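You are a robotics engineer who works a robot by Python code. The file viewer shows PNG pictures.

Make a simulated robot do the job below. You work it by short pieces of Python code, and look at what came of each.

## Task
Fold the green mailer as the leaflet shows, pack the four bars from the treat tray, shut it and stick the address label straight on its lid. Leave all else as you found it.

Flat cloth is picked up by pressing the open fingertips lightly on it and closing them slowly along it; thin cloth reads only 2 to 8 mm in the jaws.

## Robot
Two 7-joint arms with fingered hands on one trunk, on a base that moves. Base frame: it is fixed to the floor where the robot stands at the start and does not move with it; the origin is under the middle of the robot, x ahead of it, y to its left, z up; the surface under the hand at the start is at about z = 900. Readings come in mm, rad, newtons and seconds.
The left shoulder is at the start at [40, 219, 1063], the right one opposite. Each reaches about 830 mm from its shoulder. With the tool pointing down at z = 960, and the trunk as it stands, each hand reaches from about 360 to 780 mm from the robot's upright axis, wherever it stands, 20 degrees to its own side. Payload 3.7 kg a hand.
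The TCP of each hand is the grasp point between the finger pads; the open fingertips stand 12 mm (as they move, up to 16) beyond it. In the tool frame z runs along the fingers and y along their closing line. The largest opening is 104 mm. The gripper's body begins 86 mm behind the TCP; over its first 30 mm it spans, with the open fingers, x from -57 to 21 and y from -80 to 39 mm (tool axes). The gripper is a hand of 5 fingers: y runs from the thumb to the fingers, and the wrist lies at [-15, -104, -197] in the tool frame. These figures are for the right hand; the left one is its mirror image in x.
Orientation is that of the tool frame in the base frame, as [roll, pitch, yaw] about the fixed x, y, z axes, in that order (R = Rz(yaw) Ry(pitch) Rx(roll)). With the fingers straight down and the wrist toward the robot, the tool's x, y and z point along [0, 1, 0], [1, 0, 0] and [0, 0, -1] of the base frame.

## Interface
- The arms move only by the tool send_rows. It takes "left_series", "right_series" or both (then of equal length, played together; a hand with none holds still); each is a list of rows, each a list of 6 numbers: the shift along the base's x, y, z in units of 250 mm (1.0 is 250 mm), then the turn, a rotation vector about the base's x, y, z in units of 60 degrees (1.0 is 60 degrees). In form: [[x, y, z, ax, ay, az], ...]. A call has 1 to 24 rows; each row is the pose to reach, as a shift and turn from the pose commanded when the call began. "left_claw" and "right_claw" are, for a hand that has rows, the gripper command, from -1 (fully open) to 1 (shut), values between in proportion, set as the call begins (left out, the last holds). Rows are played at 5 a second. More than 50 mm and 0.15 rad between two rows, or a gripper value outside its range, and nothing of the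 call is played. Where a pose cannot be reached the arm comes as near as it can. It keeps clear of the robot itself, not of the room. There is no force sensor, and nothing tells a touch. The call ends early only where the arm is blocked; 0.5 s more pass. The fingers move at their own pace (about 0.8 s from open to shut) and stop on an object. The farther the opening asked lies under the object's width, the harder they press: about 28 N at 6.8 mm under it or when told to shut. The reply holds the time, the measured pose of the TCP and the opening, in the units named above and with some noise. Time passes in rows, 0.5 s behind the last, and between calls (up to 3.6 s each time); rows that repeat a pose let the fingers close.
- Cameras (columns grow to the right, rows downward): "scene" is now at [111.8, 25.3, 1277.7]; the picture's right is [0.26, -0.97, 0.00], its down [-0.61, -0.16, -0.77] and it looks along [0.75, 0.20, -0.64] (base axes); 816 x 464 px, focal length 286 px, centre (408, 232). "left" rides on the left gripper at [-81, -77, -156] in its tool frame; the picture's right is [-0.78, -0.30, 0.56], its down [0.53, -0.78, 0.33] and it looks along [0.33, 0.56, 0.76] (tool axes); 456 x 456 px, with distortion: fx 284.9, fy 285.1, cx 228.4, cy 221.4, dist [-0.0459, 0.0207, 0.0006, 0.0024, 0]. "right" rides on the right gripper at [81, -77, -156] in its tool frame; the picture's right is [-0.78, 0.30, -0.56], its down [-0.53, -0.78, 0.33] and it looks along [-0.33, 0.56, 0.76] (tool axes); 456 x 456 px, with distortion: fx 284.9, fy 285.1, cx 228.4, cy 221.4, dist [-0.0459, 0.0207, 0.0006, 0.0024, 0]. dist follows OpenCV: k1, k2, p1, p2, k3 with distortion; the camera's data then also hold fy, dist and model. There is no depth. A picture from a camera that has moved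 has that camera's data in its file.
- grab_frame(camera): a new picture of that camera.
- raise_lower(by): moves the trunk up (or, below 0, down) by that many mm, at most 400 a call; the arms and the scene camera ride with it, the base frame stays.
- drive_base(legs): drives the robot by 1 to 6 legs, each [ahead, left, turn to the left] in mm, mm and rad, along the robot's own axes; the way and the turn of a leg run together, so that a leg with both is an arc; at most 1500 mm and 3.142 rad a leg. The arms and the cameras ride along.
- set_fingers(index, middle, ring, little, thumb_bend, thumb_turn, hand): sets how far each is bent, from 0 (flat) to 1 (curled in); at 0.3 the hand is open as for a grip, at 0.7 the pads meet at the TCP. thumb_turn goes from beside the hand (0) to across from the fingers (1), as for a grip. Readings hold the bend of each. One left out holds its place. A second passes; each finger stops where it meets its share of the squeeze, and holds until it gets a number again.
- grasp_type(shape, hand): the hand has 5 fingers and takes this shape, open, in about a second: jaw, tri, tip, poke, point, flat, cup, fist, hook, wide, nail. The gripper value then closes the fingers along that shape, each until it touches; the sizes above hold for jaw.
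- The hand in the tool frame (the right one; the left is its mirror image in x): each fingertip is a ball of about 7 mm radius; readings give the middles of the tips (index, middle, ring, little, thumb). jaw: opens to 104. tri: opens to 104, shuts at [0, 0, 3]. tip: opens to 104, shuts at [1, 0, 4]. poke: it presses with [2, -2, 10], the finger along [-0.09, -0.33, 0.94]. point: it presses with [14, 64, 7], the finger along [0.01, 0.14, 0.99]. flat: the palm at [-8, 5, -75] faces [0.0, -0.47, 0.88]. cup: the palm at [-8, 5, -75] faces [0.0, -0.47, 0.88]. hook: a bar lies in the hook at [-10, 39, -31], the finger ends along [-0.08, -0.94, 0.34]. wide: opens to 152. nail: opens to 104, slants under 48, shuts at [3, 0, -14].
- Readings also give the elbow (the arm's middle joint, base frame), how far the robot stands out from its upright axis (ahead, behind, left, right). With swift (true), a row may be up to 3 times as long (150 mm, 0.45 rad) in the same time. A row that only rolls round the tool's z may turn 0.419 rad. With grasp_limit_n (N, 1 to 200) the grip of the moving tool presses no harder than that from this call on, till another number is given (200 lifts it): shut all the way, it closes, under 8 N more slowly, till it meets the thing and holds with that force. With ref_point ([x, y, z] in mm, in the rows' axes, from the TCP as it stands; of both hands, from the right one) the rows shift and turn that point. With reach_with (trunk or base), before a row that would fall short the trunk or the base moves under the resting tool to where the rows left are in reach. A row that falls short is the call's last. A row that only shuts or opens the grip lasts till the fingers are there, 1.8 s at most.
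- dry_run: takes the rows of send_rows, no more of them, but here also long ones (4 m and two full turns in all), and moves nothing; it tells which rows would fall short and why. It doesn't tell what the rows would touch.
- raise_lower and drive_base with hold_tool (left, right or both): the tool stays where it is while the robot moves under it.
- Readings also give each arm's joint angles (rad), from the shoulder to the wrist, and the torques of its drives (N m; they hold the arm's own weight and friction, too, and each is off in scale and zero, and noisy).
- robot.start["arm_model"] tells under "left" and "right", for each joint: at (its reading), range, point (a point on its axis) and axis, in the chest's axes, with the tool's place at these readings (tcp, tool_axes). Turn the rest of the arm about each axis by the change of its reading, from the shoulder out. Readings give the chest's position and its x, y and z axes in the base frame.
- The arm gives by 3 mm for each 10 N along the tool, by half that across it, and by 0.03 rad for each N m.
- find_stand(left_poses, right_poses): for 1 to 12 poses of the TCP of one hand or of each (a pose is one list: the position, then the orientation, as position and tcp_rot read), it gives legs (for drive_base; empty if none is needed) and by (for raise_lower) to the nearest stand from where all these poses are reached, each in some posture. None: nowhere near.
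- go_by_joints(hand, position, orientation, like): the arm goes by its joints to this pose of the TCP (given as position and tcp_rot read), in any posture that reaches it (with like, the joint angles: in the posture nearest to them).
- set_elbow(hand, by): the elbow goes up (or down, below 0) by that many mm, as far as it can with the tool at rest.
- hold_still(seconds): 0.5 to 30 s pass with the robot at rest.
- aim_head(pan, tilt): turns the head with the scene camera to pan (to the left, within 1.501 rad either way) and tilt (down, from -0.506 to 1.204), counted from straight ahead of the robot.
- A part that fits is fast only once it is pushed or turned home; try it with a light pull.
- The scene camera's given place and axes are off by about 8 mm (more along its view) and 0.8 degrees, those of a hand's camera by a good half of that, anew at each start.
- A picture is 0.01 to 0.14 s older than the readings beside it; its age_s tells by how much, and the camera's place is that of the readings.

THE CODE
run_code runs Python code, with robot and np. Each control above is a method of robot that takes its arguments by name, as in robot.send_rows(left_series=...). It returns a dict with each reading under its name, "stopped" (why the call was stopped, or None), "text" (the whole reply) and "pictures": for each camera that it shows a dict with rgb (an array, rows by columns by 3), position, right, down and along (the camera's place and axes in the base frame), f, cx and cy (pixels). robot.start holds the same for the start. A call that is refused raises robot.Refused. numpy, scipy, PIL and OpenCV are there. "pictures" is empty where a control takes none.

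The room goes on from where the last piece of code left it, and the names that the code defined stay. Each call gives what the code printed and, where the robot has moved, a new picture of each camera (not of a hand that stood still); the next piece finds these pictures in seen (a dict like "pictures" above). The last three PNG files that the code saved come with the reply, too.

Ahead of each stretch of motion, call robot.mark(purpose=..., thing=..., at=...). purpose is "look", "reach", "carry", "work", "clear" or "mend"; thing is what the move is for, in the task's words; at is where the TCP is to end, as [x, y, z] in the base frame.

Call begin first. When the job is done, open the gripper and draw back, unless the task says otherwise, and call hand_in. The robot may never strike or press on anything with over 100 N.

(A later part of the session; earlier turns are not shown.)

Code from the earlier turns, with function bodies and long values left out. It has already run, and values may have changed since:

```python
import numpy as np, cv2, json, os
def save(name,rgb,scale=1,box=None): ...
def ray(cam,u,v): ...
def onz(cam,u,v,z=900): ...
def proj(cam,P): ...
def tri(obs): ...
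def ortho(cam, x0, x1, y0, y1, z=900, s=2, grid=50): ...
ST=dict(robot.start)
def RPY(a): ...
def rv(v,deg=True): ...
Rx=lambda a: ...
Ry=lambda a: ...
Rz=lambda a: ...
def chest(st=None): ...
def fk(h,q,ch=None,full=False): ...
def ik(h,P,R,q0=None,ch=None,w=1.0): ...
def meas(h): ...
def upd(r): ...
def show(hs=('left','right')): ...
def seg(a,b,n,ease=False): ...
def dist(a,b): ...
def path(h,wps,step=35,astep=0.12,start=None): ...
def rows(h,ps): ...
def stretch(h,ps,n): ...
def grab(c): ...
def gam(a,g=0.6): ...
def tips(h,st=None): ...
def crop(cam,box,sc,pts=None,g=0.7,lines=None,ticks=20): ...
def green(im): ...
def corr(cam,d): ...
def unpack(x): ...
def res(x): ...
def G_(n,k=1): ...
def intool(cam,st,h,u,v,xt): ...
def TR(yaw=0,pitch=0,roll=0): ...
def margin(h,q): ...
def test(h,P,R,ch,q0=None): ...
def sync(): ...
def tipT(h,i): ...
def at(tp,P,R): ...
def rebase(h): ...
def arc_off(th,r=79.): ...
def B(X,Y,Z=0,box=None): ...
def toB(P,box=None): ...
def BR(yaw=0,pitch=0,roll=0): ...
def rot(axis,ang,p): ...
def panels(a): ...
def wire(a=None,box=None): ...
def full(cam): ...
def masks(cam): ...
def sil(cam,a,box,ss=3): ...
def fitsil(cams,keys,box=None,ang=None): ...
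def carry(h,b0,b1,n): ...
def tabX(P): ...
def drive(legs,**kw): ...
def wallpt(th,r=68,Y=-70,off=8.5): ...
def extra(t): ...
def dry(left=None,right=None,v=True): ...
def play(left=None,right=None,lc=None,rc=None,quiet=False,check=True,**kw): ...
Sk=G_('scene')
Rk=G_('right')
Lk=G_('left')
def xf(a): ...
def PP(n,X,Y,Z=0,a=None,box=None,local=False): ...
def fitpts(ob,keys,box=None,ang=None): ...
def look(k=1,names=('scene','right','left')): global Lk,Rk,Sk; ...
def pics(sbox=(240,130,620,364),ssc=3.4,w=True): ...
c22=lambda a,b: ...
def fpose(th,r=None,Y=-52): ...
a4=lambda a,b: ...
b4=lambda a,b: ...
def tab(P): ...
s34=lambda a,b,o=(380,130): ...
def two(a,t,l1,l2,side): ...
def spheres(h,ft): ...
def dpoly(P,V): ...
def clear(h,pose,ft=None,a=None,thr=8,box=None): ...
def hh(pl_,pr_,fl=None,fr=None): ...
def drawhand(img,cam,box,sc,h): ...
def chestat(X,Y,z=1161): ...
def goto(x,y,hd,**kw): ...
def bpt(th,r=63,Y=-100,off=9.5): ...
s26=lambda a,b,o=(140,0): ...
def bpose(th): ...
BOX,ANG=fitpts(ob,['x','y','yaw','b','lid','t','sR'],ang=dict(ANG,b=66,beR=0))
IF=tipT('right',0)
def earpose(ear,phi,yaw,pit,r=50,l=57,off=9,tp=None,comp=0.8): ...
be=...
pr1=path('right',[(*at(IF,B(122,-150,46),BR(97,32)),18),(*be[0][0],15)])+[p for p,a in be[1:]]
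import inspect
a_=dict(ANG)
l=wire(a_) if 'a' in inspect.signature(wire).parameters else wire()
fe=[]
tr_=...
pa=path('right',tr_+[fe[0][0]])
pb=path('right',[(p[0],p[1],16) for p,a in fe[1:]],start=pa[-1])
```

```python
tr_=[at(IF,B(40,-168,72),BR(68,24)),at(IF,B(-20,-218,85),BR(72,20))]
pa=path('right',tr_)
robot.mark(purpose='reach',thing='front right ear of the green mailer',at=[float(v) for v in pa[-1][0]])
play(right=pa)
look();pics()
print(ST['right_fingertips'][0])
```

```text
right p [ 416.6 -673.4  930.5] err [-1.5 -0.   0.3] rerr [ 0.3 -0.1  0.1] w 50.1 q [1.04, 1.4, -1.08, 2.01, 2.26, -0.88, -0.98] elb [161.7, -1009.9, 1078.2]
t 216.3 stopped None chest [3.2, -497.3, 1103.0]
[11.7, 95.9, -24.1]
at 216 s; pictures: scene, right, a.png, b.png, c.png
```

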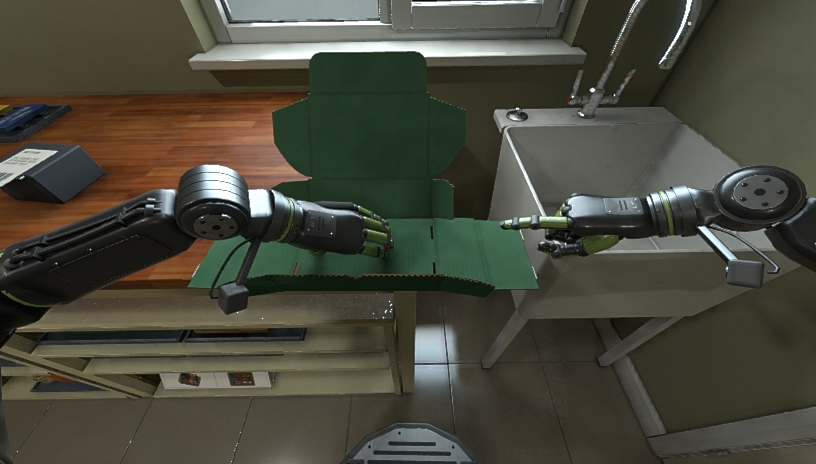

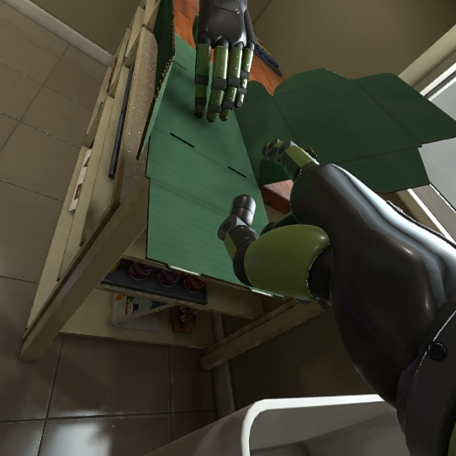

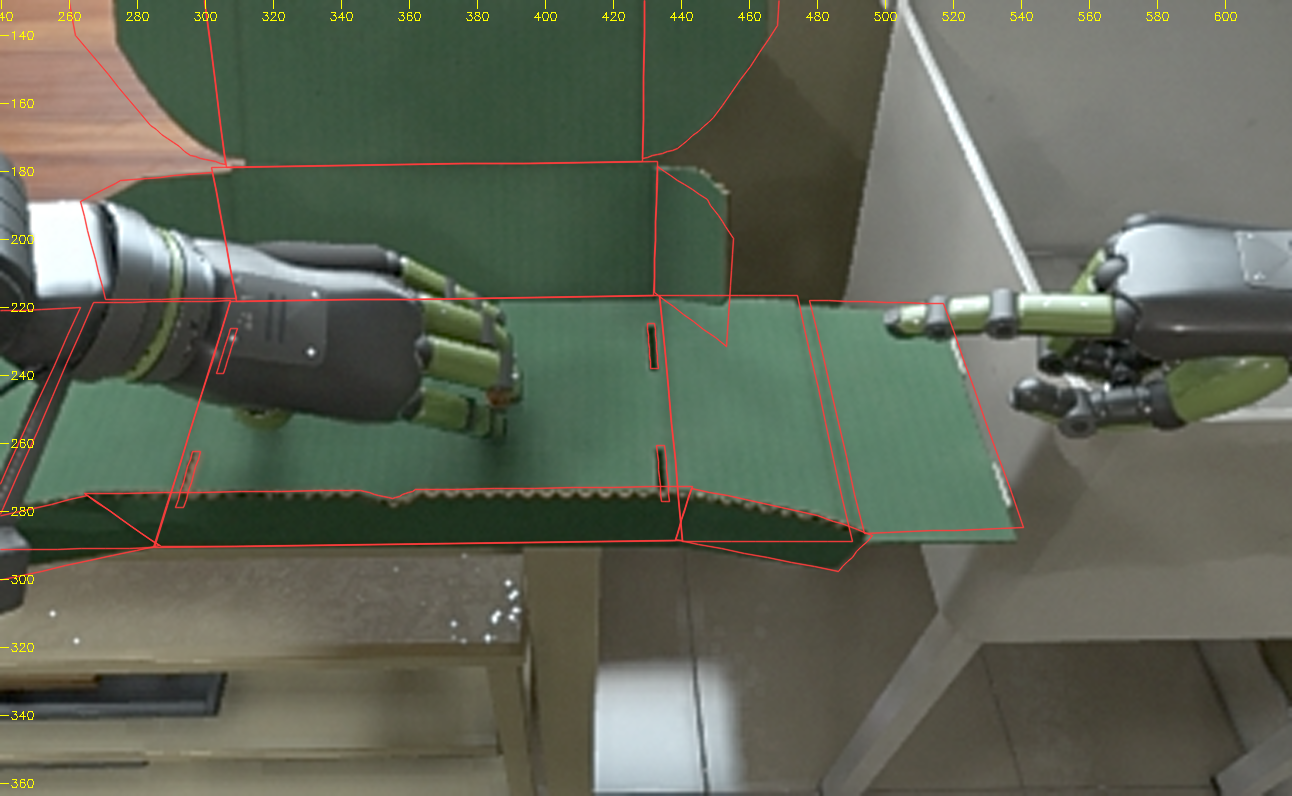

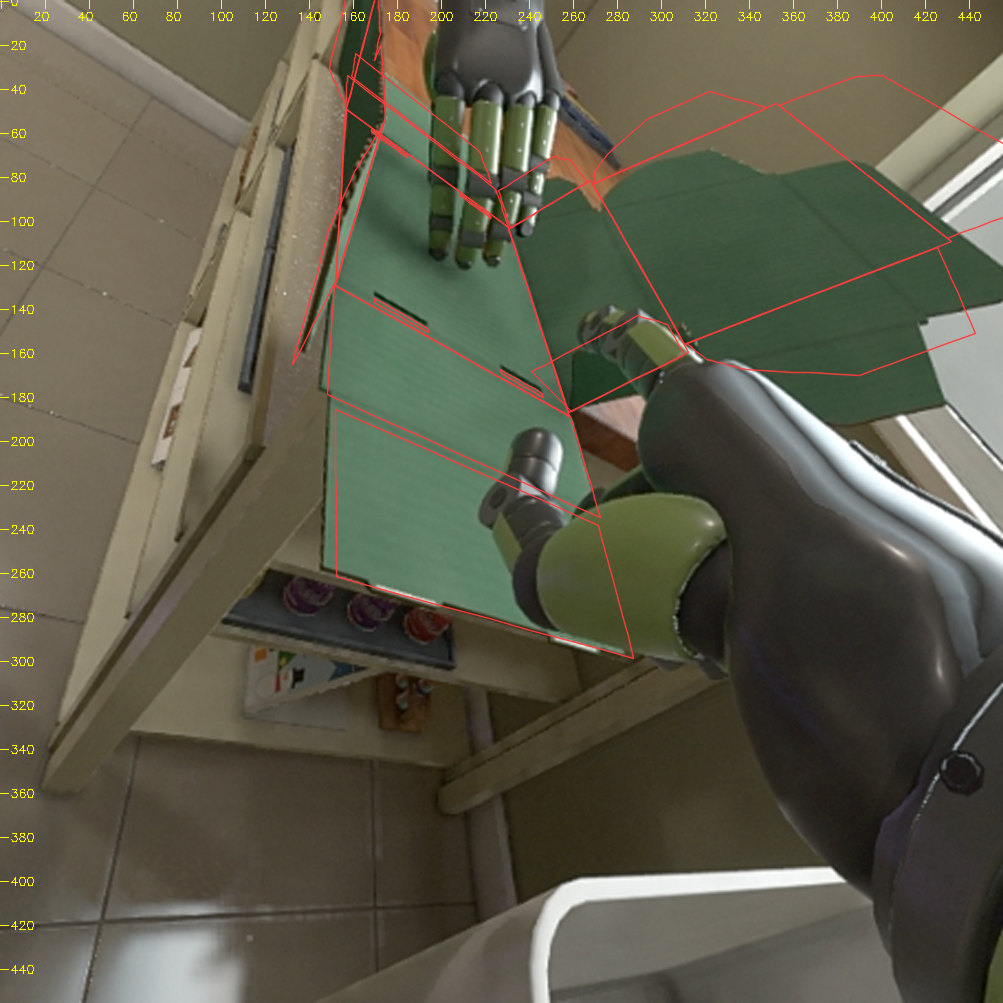

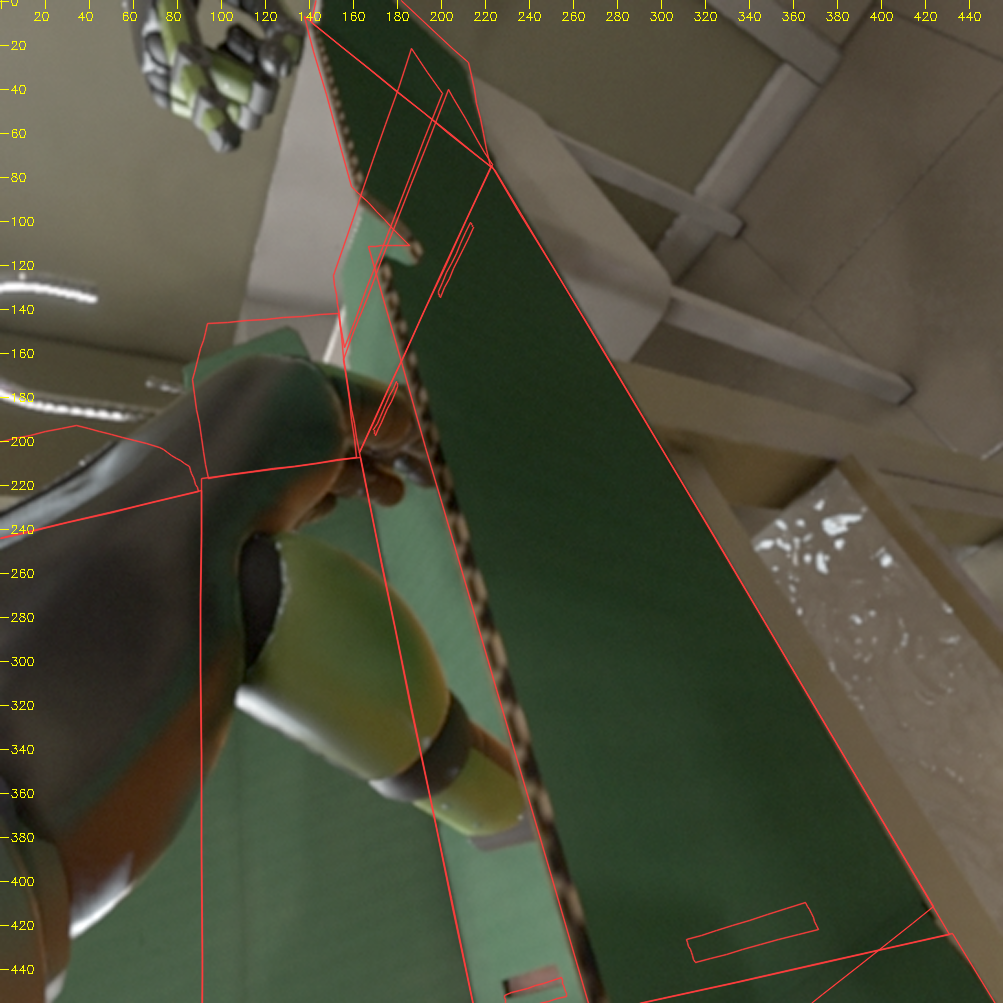

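```python
ob=[(Sk,'beR',82,-196,s34(728,298)),(Sk,'beR',141,-196,s34(728,193)),(Sk,'b',159.5,-120.5,s34(655,168)),(Sk,'b',159.5,112.5,s34(243,162)),
(Sk,'t',386.5,93,(321,52)),(Sk,'t',386.5,-93,(418,52)),(Rk,'lfL',285,181.5,c22(710,150)),(Rk,'lfL',307,112.5,c22(780,175)),(Rk,'b',159.5,116,c22(600,210))]
try: print(fitpts(ob,['b','lid','beR']))
except Exception as e: print('E',e)
print(ANG,BOX)
```

```text
res [[-122.6, -1.1], [-121.8, -1.8], [-140.4, -3.8], [-140.8, -0.4], [-5.6, 0.0], [-1.7, -1.5], [0.5, 0.4], [-6.8, 1.1], [-1.0, -1.2]]
({'c': array([ 413.8, -371.8,  902. ]), 'yaw': np.float64(7.295307843550522)}, {'f': 75.5, 'feL': -12, 'feR': -12, 'b': np.float64(51.09659104477444), 'lid': np.float64(-4.023973607490221), 't': -2, 'beR': np.float64(15.104321325250325), 'sR': -1})
{'f': 75.5, 'feL': -12, 'feR': -12, 'b': 68.5, 'lid': -8, 't': -2, 'beR': 65, 'sR': -1} {'c': array([ 413.8, -371.8,  902. ]), 'yaw': np.float64(7.295307843550522)}
at 216 s; pictures: none, as the robot has not moved
```

```python
sc=lambda a,b:s34(a,b,(240,130))
ob=[(Sk,'beR',82,-196,sc(728,298)),(Sk,'beR',141,-196,sc(728,193)),(Sk,'b',159.5,-120.5,sc(655,168)),(Sk,'b',159.5,112.5,sc(243,162)),
(Sk,'t',386.5,93,(321,52)),(Sk,'t',386.5,-93,(418,52)),(Rk,'lfL',285,181.5,c22(710,150)),(Rk,'b',159.5,116,c22(600,210))]
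b_,a_=fitpts(ob,['b','lid','beR']);print(a_)
ANG.update(a_);pics()
```

```text
res [[-0.2, 1.6], [0.2, -2.2], [-0.5, -3.8], [-0.5, -0.4], [-5.2, 0.6], [-1.8, -0.9], [0.4, 1.4], [-0.9, -0.2]]
{'f': 75.5, 'feL': -12, 'feR': -12, 'b': np.float64(49.69708824877131), 'lid': np.float64(-2.698553692362328), 't': -2, 'beR': np.float64(64.91332186366338), 'sR': -1}
at 216 s; pictures: a.png, b.png, c.png
```

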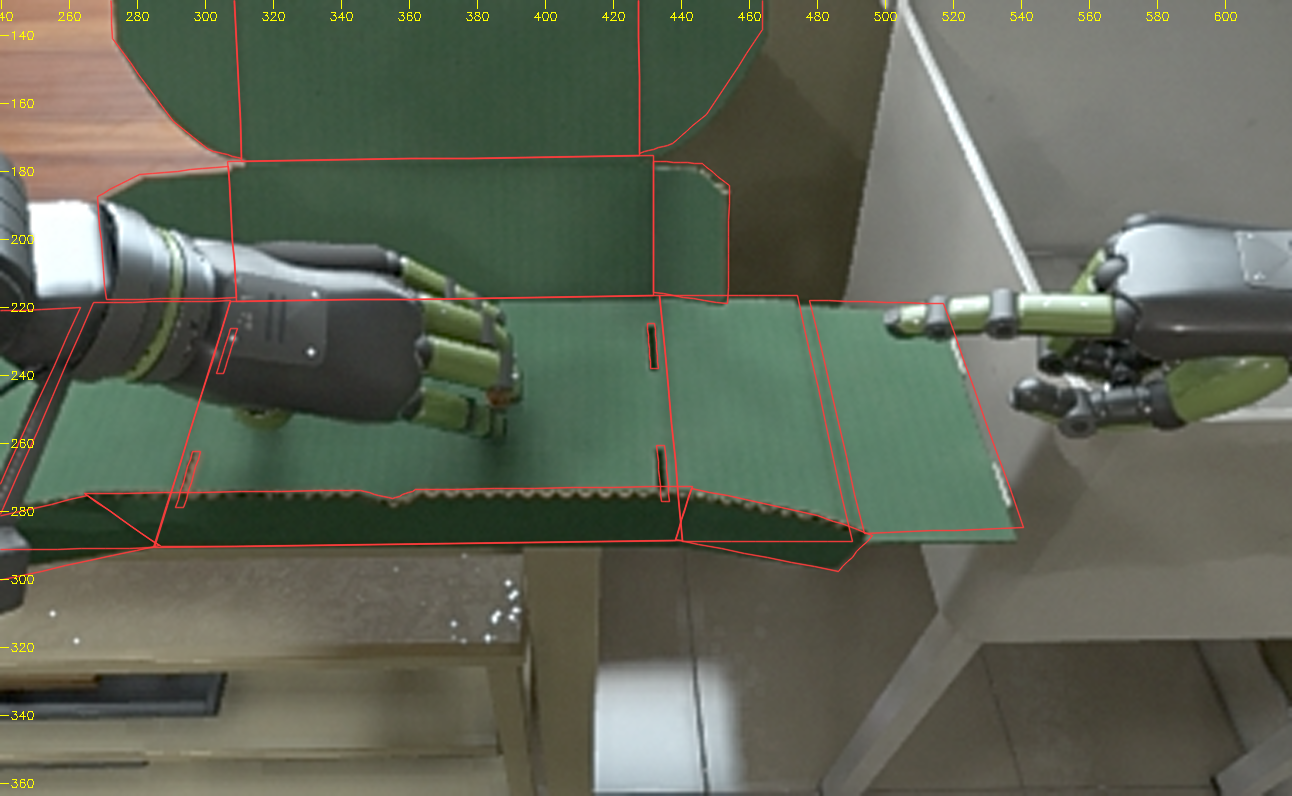

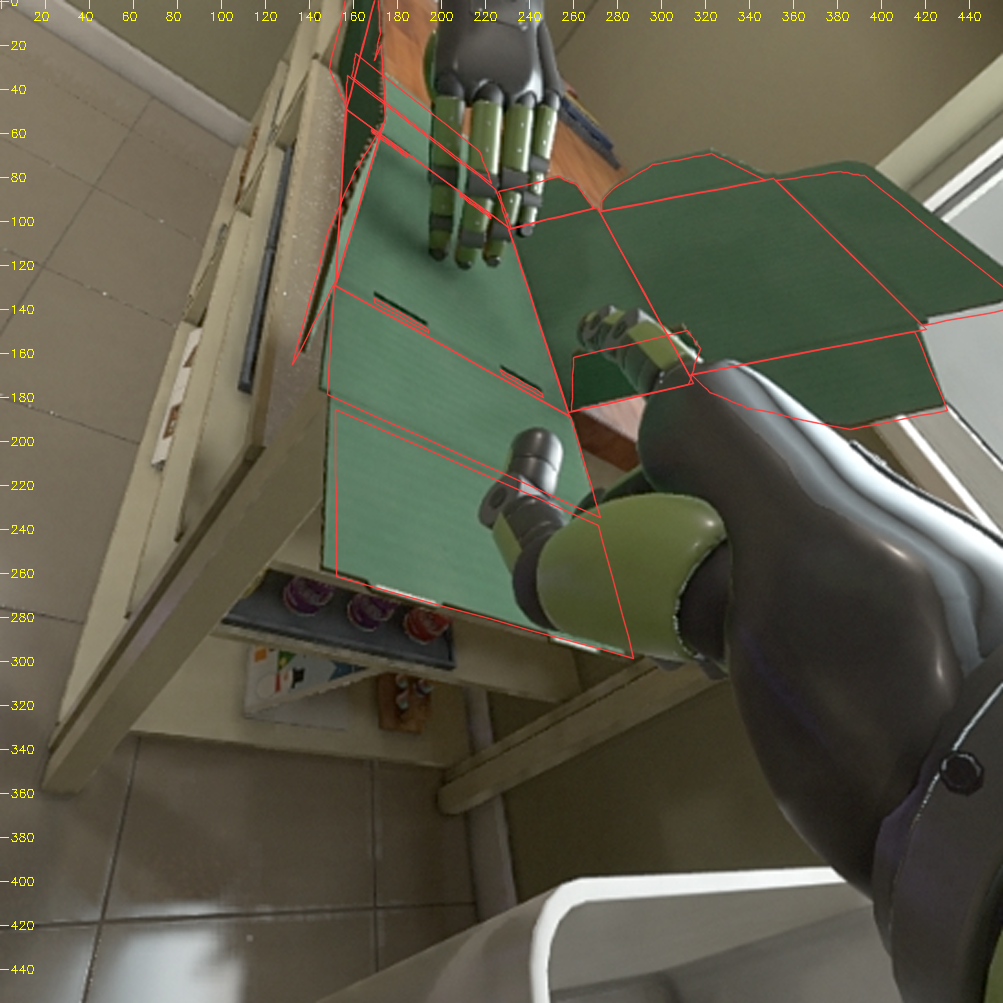

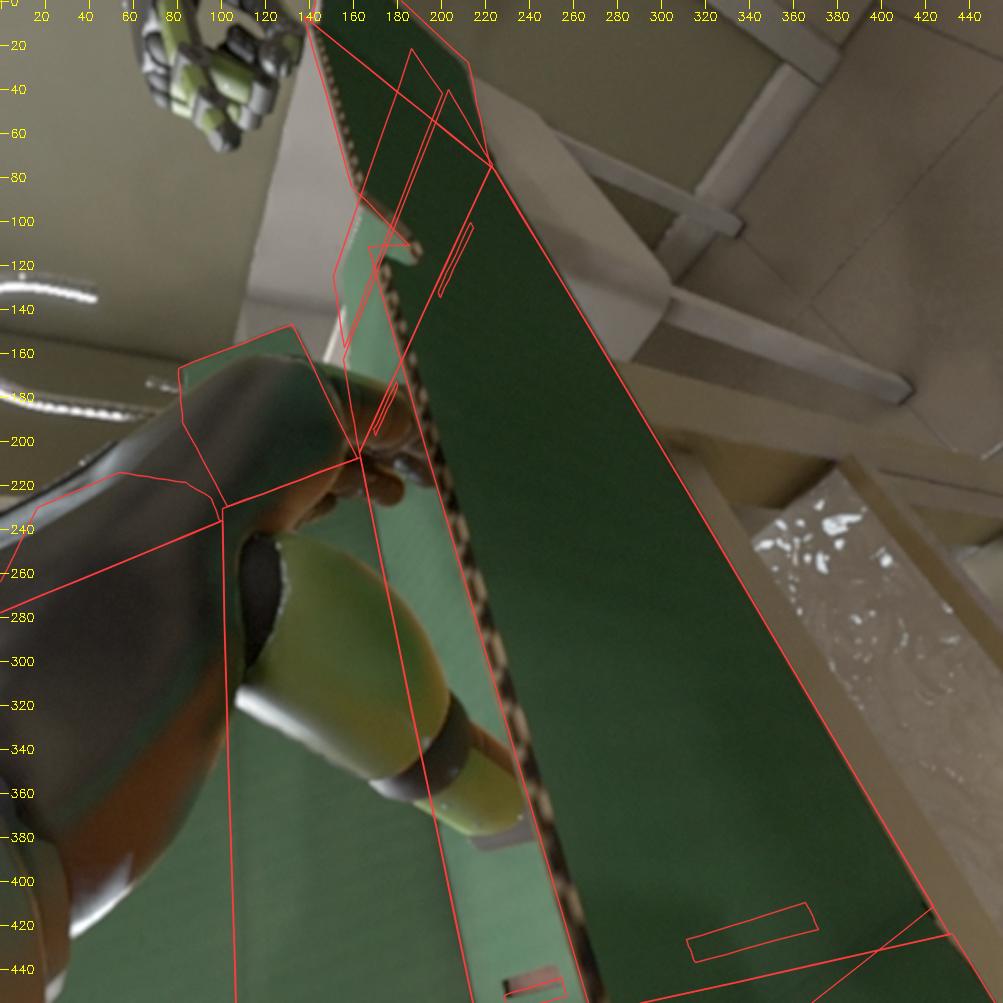

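```python
print([j['range'] for j in robot.start['arm_model']['right']['joints']] if 'joints' in robot.start['arm_model']['right'] else robot.start['arm_model']['right'].keys())
def mkfe(y0,pit,r=45):
    fe=[]
    for k,phi in enumerate((-22,-5,10,25,40,55,70,85,98,110,120)):
        yaw=y0+(100-y0)*max(0,(k-2))/8
        fe.append(earpose('feR',phi,yaw,pit,r=r,l=57))
    pa=path('right',[at(IF,B(-95,-222,68),BR(y0,pit)),at(IF,B(-125,-203,48),BR(y0,pit)),fe[0][0]])
    pb=path('right',[(p[0],p[1],16) for p,a in fe[1:]],start=pa[-1])
    return fe,pa,pb
for y0,pit in((72,20),(80,20),(72,28)):
    fe,pa,pb=mkfe(y0,pit);print(y0,pit,dry(None,pa+pb,v=False))
    for p in pa: print('  ',np.round(toB(p[0]+p[1]@IF)),clear('right',p,thr=10))
    for p,a in fe: print('  ',a['feR'],np.round(toB(p[0]+p[1]@IF)),clear('right',p,a=a,thr=10))
```

```text
dict_keys(['at', 'range', 'point', 'axis', 'slides', 'tcp', 'tool_axes'])
72 20 True
   [ -45. -219.   79.] 
   [ -70. -221.   74.] 
   [ -95. -222.   68.] 
   [-110. -212.   58.] 
   [-125. -203.   48.] 
   [-123. -186.   42.] index/feR:8
   [-121. -170.   36.] index/feR:9
   -22 [-121. -170.   36.] index/feR:-4 indexP/feR:4
   -5 [-106. -176.   40.] index/feR:2 indexP/feR:8
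   10 [ -90. -178.   44.] index/feR:2
   25 [ -73. -176.   47.] index/feR:2
   40 [ -58. -171.   49.] index/feR:2
   55 [ -46. -161.   50.] index/feR:2
   70 [ -38. -149.   53.] index/feR:2
   85 [ -36. -135.   56.] index/feR:2
   98 [ -38. -122.   60.] index/feR:2
   110 [ -44. -110.   63.] index/feR:2
   120 [ -52. -101.   65.] index/feR:2
80 20 True
   [ -57. -220.   76.] 
   [ -95. -222.   68.] 
   [-110. -213.   58.] 
   [-125. -203.   48.] index/feR:10
   [-123. -186.   42.] index/feR:7
   [-121. -170.   36.] index/feR:5 indexP/feR:7
   -22 [-121. -170.   36.] index/feR:-7 indexP/feR:3
   -5 [-106. -176.   40.] index/feR:-1 indexP/feR:6
   10 [ -90. -178.   44.] index/feR:2
   25 [ -73. -176.   47.] index/feR:2
   40 [ -58. -171.   49.] index/feR:2
   55 [ -46. -161.   50.] index/feR:2
   70 [ -38. -149.   53.] index/feR:2
   85 [ -36. -135.   56.] index/feR:2
   98 [ -38. -122.   60.] index/feR:2
   110 [ -44. -110.   63.] index/feR:2
   120 [ -52. -101.   65.] index/feR:2
72 28 True
   [ -45. -219.   79.] 
   [ -70. -221.   74.] 
   [ -95. -222.   68.] 
   [-110. -213.   58.] index/feR:10
   [-125. -203.   48.] index/feR:10
   [-123. -186.   42.] index/feR:8
   [-121. -170.   36.] index/feR:10
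   -22 [-121. -170.   36.] index/feR:-3 indexP/feR:6
   -5 [-106. -176.   40.] index/feR:2 littleP/iR:10
   10 [ -90. -178.   44.] index/feR:2 ringP/iR:9 ring/iR:9
   25 [ -73. -176.   47.] index/feR:2
   40 [ -58. -171.   49.] thenar/iR:1 index/feR:2 thumb/iR:4
   55 [ -46. -161.   50.] index/feR:2 thenar/iR:3 thumb/iR:5
   70 [ -38. -149.   53.] index/feR:2 thenar/iR:5 thumb/iR:7
   85 [ -36. -135.   56.] index/feR:2 thenar/iR:8
   98 [ -38. -122.   60.] index/feR:2
   110 [ -44. -110.   63.] index/feR:2
   120 [ -52. -101.   65.] index/feR:1
at 219 s; pictures: scene
```

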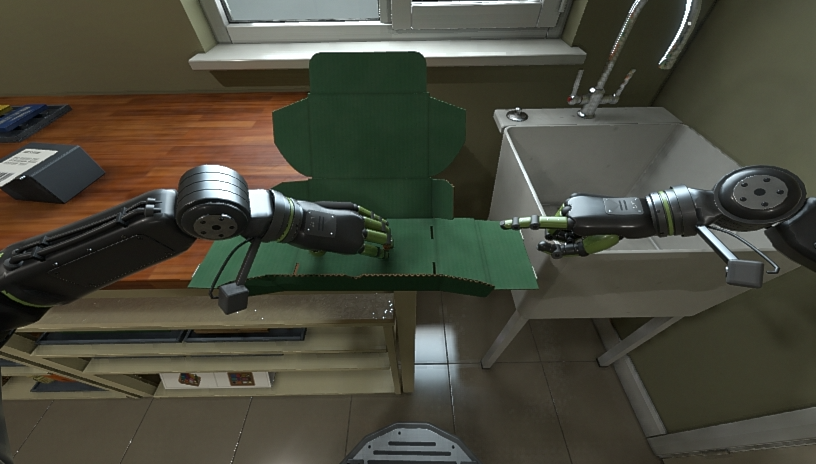

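```python
fe,pa,pb=mkfe(72,20)
pa=path('right',[at(IF,B(-95,-222,68),BR(72,20)),at(IF,B(-126,-203,48),BR(72,20)),at(IF,B(-122,-178,39),BR(72,20))])
pb=path('right',[(p[0],p[1],16) for p,a in fe[1:]],start=pa[-1])
robot.mark(purpose='work',thing='front right ear of the green mailer',at=[float(v) for v in pb[-1][0]])
play(right=pa+pb)
look()
a_=dict(ANG);a_['feR']=115;a_['f']=63
l=wire(a_)
save('a.png',crop(Sk,(240,130,620,364),3.4,lines=l));save('b.png',crop(Rk,full(Rk),2.2,lines=l))
print(np.round(toB(tips('right')[0])),ST['right_fingertips'][0])
```

```text
right p [ 410.8 -554.4  906.5] err [-0.3 -1.4 -3.4] rerr [-0. -0. -0.] w 49.2 q [1.16, 0.92, -1.18, 1.8, 2.2, -1.13, -1.09] elb [282.3, -928.1, 1026.0]
t 224.7 stopped None chest [2.6, -496.9, 1101.1]
[ -44. -102.   56.] [3.9, 93.8, -21.0]
at 225 s; pictures: scene, right, a.png, b.png
```

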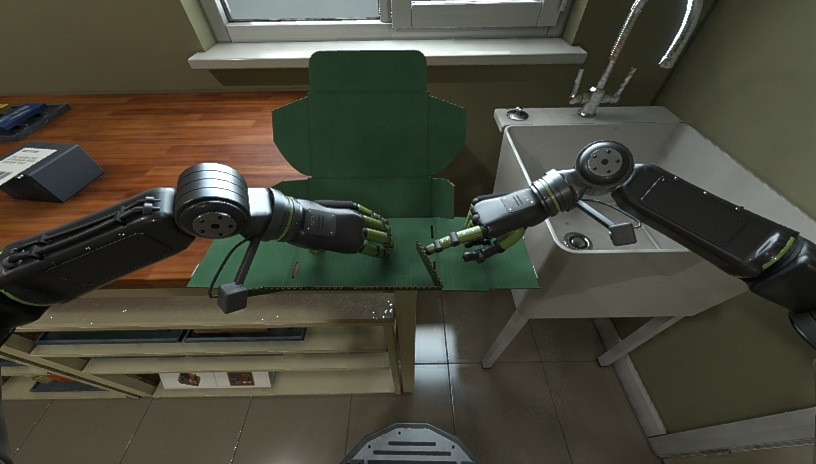

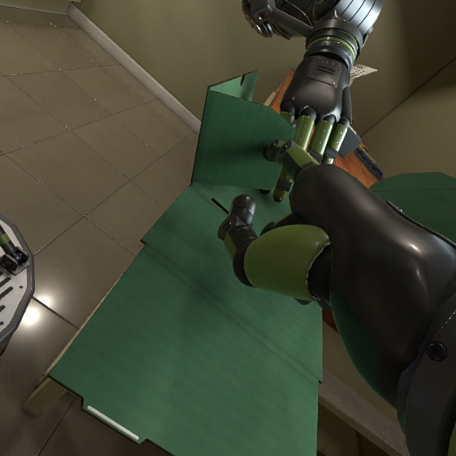

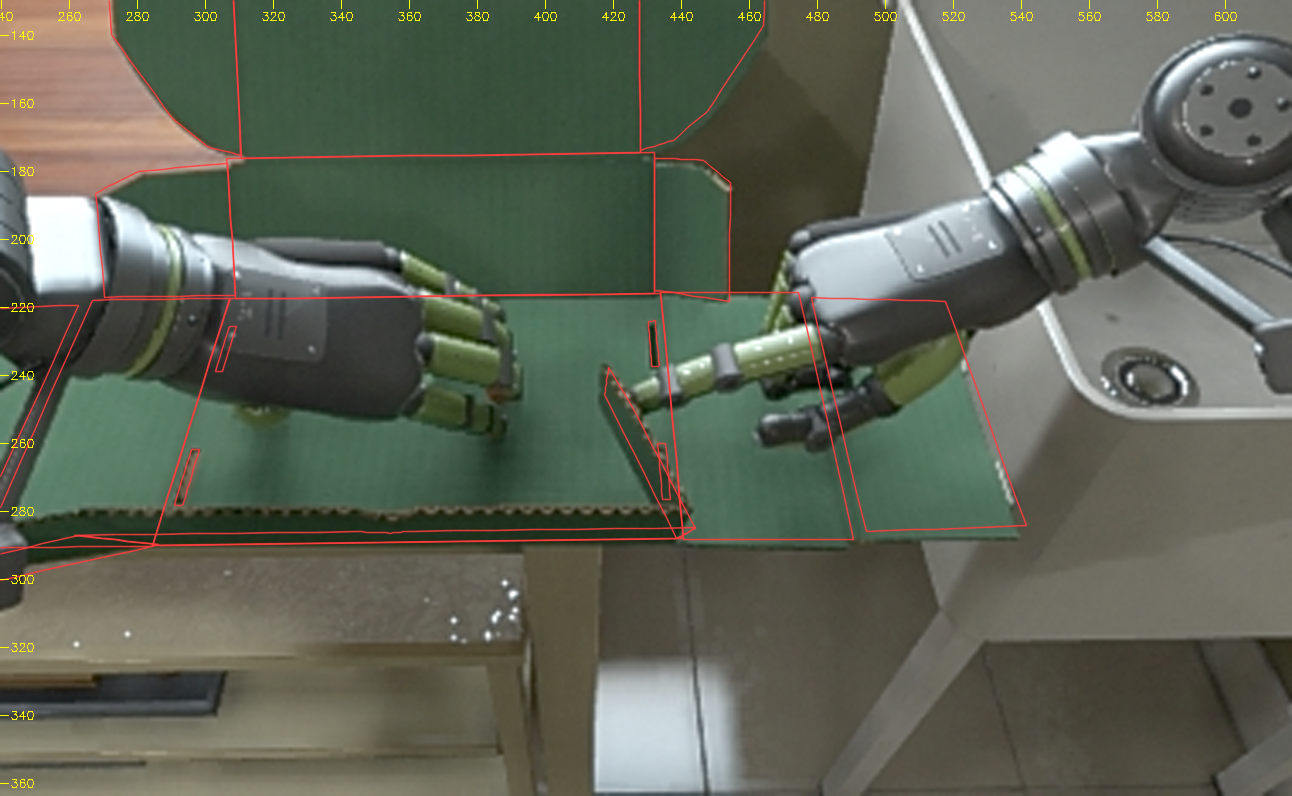

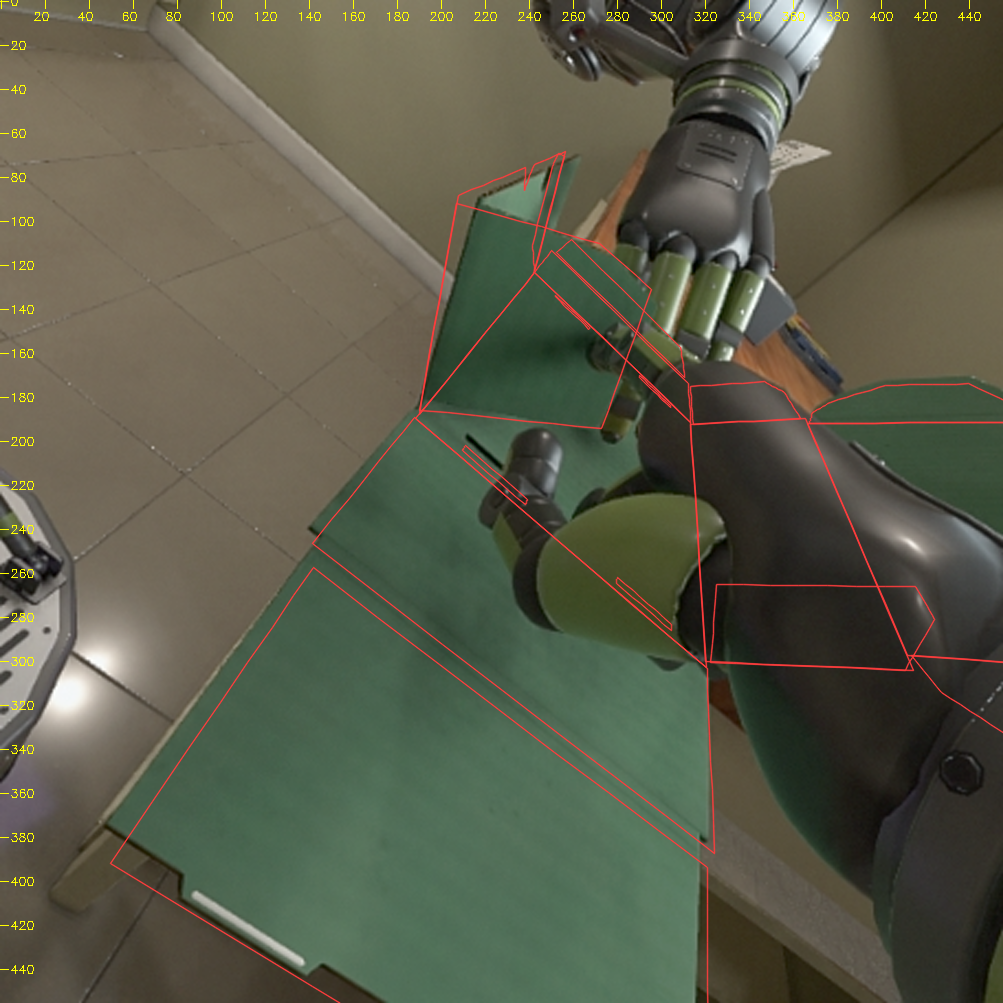

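```python
ANG.update(feR=64,f=70)
def sidepose(th,yaw,pit,X=-45,r=62,off=10,s=-1,tp=None):
    a=dict(ANG);k='sR' if s<0 else 'sL';a[k]=th
    P=PP(k,X,s*(124+r),-off,a)
    return at(IF if tp is None else tp,P,BR(yaw,pit)),a
def mkside(y0,p0,p1):
    sd=[sidepose(th,y0+(75-y0)*max(0,th)/102,p0+(p1-p0)*max(0,th)/102) for th in(-8,5,20,35,50,65,80,92,102)]
    pa=path('right',[at(IF,B(-45,-172,66),BR(88,21)),at(IF,B(-112,-222,55),BR(y0+6,30)),at(IF,B(-118,-222,5),BR(y0,p0-6)),at(IF,B(-105,-212,-26),BR(y0,p0)),sd[0][0]])
    pb=path('right',[(p[0],p[1],18) for p,a in sd[1:]],start=pa[-1])
    return sd,pa,pb
for y0,p0,p1 in((58,50,35),(50,48,35)):
    sd,pa,pb=mkside(y0,p0,p1);print(y0,p0,p1,len(pa),len(pb),dry(None,pa+pb,v=False))
    for p in pa: print('  ',np.round(toB(p[0]+p[1]@IF)),'wrist',np.round(toB(p[0]+p[1]@[-15,-104,-197])),clear('right',p,thr=10))
    for p,a in sd: print('  ',a['sR'],np.round(toB(p[0]+p[1]@IF)),clear('right',p,a=a,thr=10))
print(toB(np.array([490,-745,860])))
```

```text
58 50 35 14 9 True
   [ -50. -124.   65.] wrist [   3. -368.  156.] index/feR:-9 indexP/feR:-5
   [ -47. -148.   66.] wrist [ -12. -395.  155.] index/feR:-8
   [ -45. -172.   66.] wrist [ -27. -422.  154.] 
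   [ -61. -183.   63.] wrist [ -70. -436.  142.] 
   [ -78. -195.   61.] wrist [-114. -449.  129.] 
   [ -95. -208.   58.] wrist [-158. -459.  117.] 
   [-112. -222.   55.] wrist [-202. -467.  103.] 
   [-114. -222.   39.] wrist [-213. -466.   66.] 
   [-116. -222.   22.] wrist [-224. -464.   28.] 
   [-118. -222.    5.] wrist [-235. -460.  -11.] 
   [-111. -217.  -10.] wrist [-228. -454.  -40.] 
   [-105. -212.  -26.] wrist [-220. -447.  -69.] 
   [ -75. -198.  -22.] wrist [-190. -433.  -65.] 
   [ -45. -184.  -19.] wrist [-160. -419.  -62.] 
   -8 [ -45. -184.  -19.] palm/iR:-1 indexP/iR:0 index/iR:1 middleP/iR:2 index/sR:4 ringP/iR:4
   5 [ -45. -187.   -5.] index/sR:7 indexP/iR:8 index/iR:8
   20 [ -45. -186.   12.] index/sR:7
   35 [ -45. -181.   27.] index/sR:7
   50 [ -45. -172.   41.] index/sR:7
   65 [ -45. -159.   52.] index/feR:4 index/sR:6
   80 [ -45. -145.   59.] index/feR:-6 index/sR:5
   92 [ -45. -132.   62.] index/feR:-6 index/sR:3
   102 [ -45. -121.   63.] index/feR:-8 indexP/feR:1 index/sR:2
50 48 35 14 9 True
   [ -50. -124.   65.] wrist [   3. -368.  156.] index/feR:-9 indexP/feR:-5
   [ -47. -148.   66.] wrist [ -12. -395.  155.] index/feR:-8
   [ -45. -172.   66.] wrist [ -27. -422.  154.] 
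   [ -58. -180.   64.] wrist [ -68. -433.  145.] 
   [ -71. -189.   62.] wrist [-110. -441.  135.] 
   [ -84. -199.   59.] wrist [-152. -447.  124.] 
   [ -98. -210.   57.] wrist [-194. -451.  114.] 
   [-112. -222.   55.] wrist [-235. -452.  103.] 
   [-115. -222.   30.] wrist [-252. -448.   52.] 
   [-118. -222.    5.] wrist [-267. -441.   -2.] 
   [-111. -217.  -10.] wrist [-260. -436.  -31.] 
   [-105. -212.  -26.] wrist [-253. -430.  -60.] 
   [ -75. -198.  -22.] wrist [-223. -416.  -56.] 
   [ -45. -184.  -19.] wrist [-193. -402.  -53.] 
   -8 [ -45. -184.  -19.] palm/iR:-2 indexP/iR:-1 index/iR:-0 ringP/iR:1 middleP/iR:1 index/sR:3 littleP/iR:7 indexP/sR:8
   5 [ -45. -187.   -5.] indexP/iR:6 index/iR:7 index/sR:7
   20 [ -45. -186.   12.] index/sR:8
   35 [ -45. -181.   27.] index/sR:8
   50 [ -45. -172.   41.] index/sR:7
   65 [ -45. -159.   52.] index/feR:4 index/sR:6
   80 [ -45. -145.   59.] index/feR:-6 index/sR:5
   92 [ -45. -132.   62.] index/feR:-6 index/sR:4
   102 [ -45. -121.   63.] index/feR:-8 indexP/feR:1 index/sR:2
[  28.2 -379.8  -42. ]
at 227 s; pictures: scene
```

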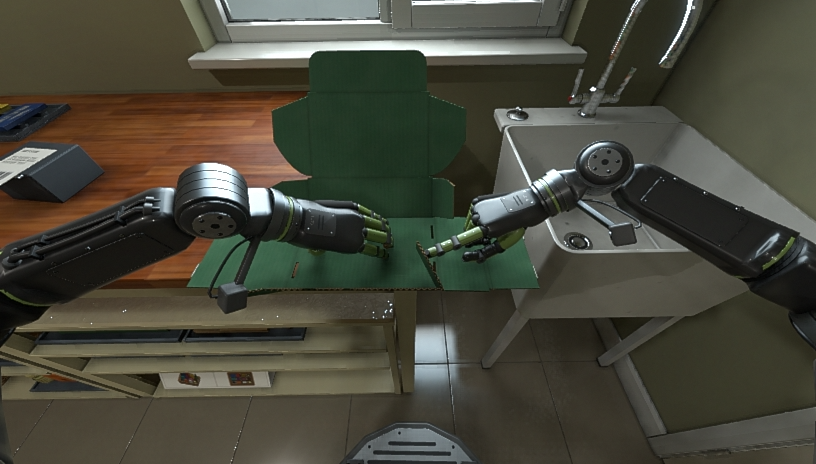

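```python
sd,pa,pb=mkside(58,50,35)
robot.mark(purpose='reach',thing='right side wall of the green mailer',at=[float(v) for v in pa[-1][0]])
play(right=pa)
look();pics()
```

```text
right p [ 383.5 -601.7  791.5] err [-2.   2.1 -1.8] rerr [0.3 0.  0.3] w 50.4 q [-0.28, 0.39, 0.14, 1.97, 1.84, -1.02, -1.38] elb [17.5, -836.2, 815.5]
t 231.9 stopped None chest [1.1, -495.3, 1102.5]
at 232 s; pictures: scene, right, a.png, b.png, c.png
```

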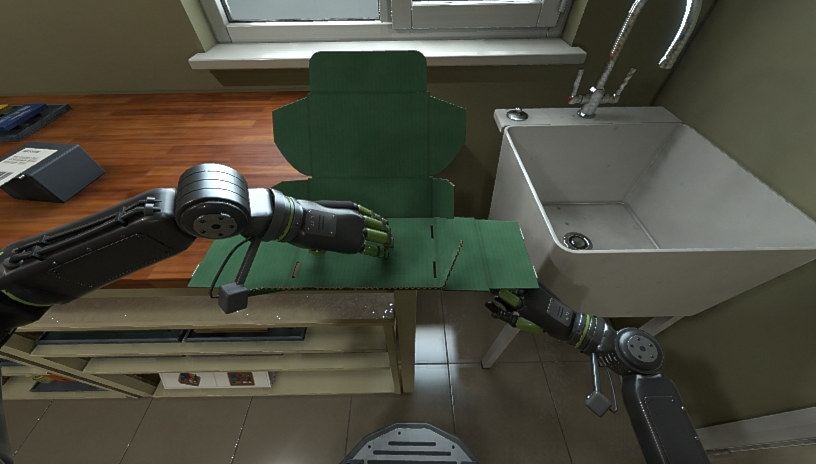

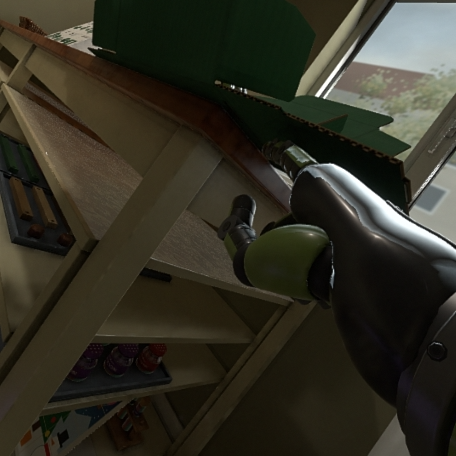

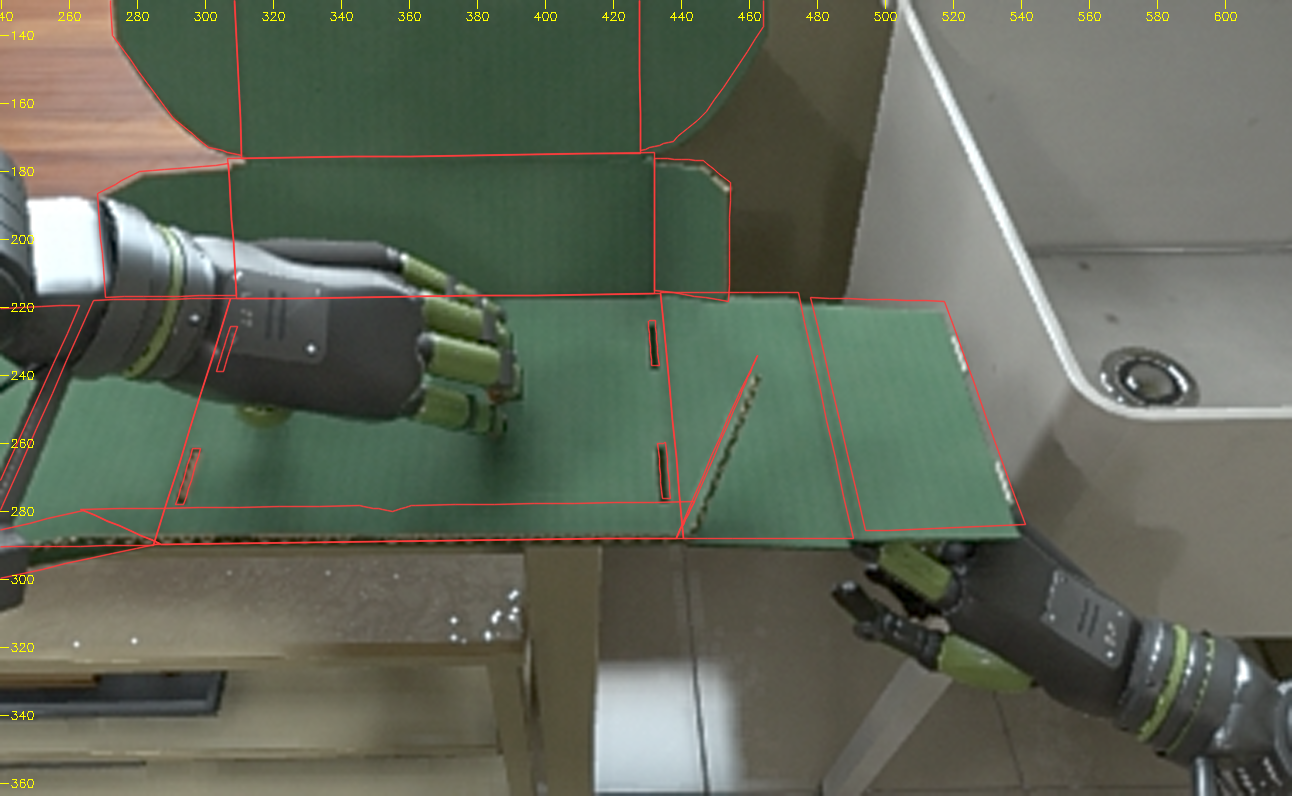

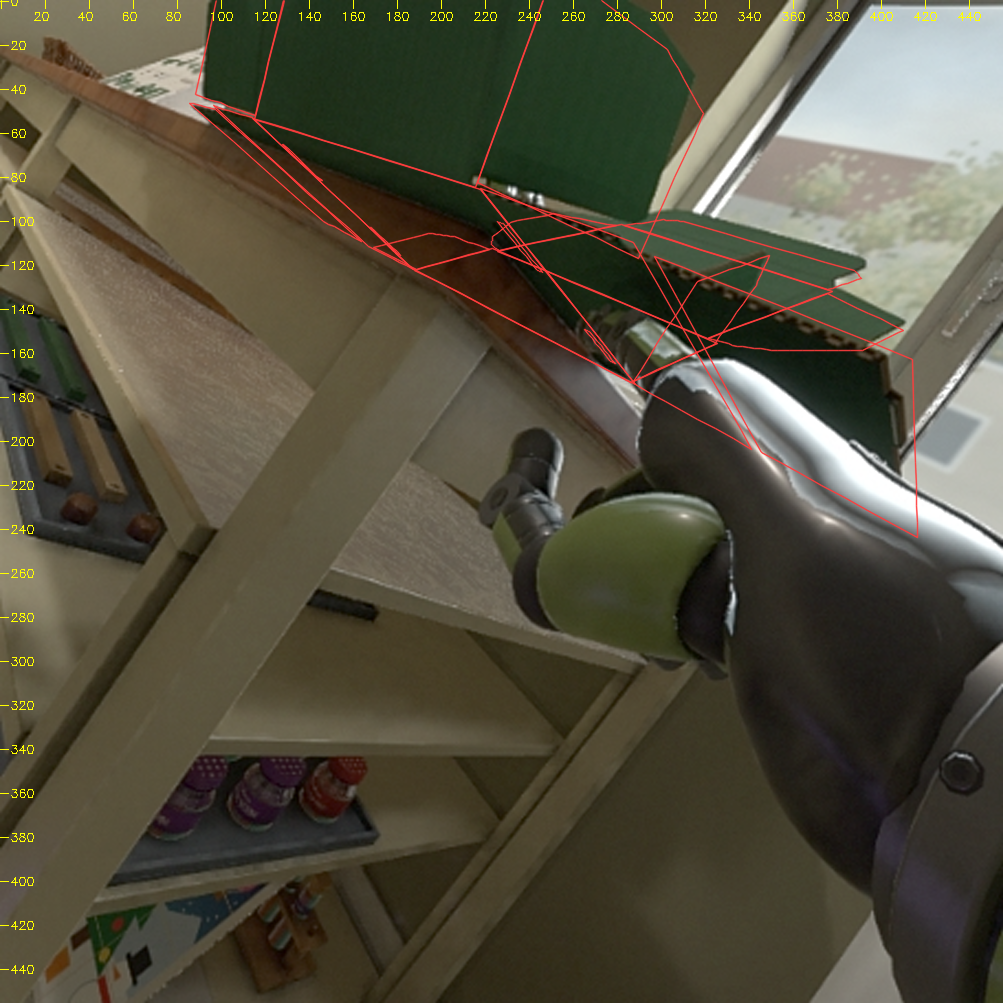

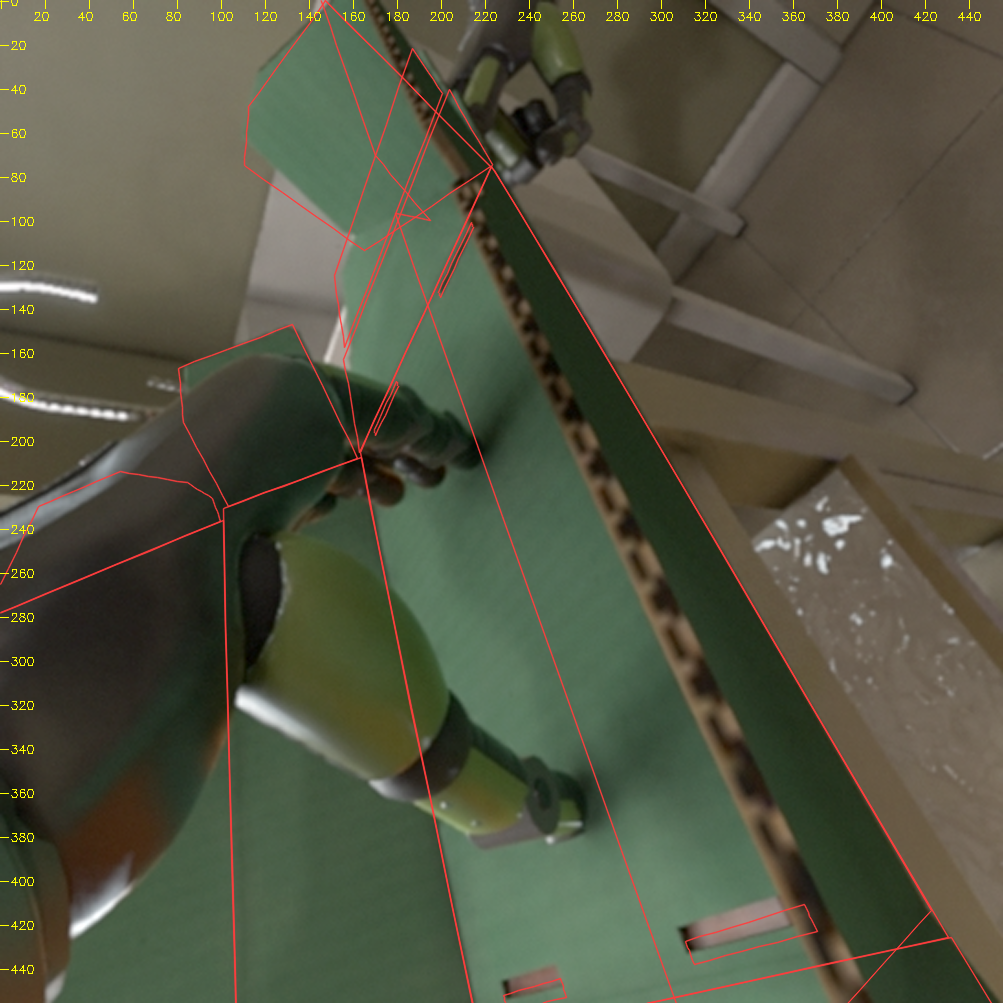

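```python
ANG.update(f=60)
robot.mark(purpose='work',thing='right side wall of the green mailer',at=[float(v) for v in pb[-1][0]])
play(right=pb)
look()
a_=dict(ANG);a_.update(sR=98,feR=100,beR=100)
l=wire(a_)
save('a.png',crop(Sk,(240,100,620,334),3.4,lines=l));save('b.png',crop(Rk,full(Rk),2.2,lines=l));save('c.png',crop(Lk,full(Lk),2.2,lines=l))
print(np.round(toB(tips('right')[0])),ST['right_fingertips'][0])
```

```text
right p [ 385.6 -565.2  887.5] err [-2.1 -2.2 -1.1] rerr [ 0.2 -0.1  0.1] w 55.8 q [0.17, 0.66, -0.12, 2.12, 1.69, -1.17, -0.8] elb [146.3, -892.6, 857.0]
t 234.5 stopped None chest [1.4, -495.8, 1102.4]
[ -48. -122.   69.] [12.7, 100.9, -30.5]
at 235 s; pictures: scene, right, a.png, b.png, c.png
```

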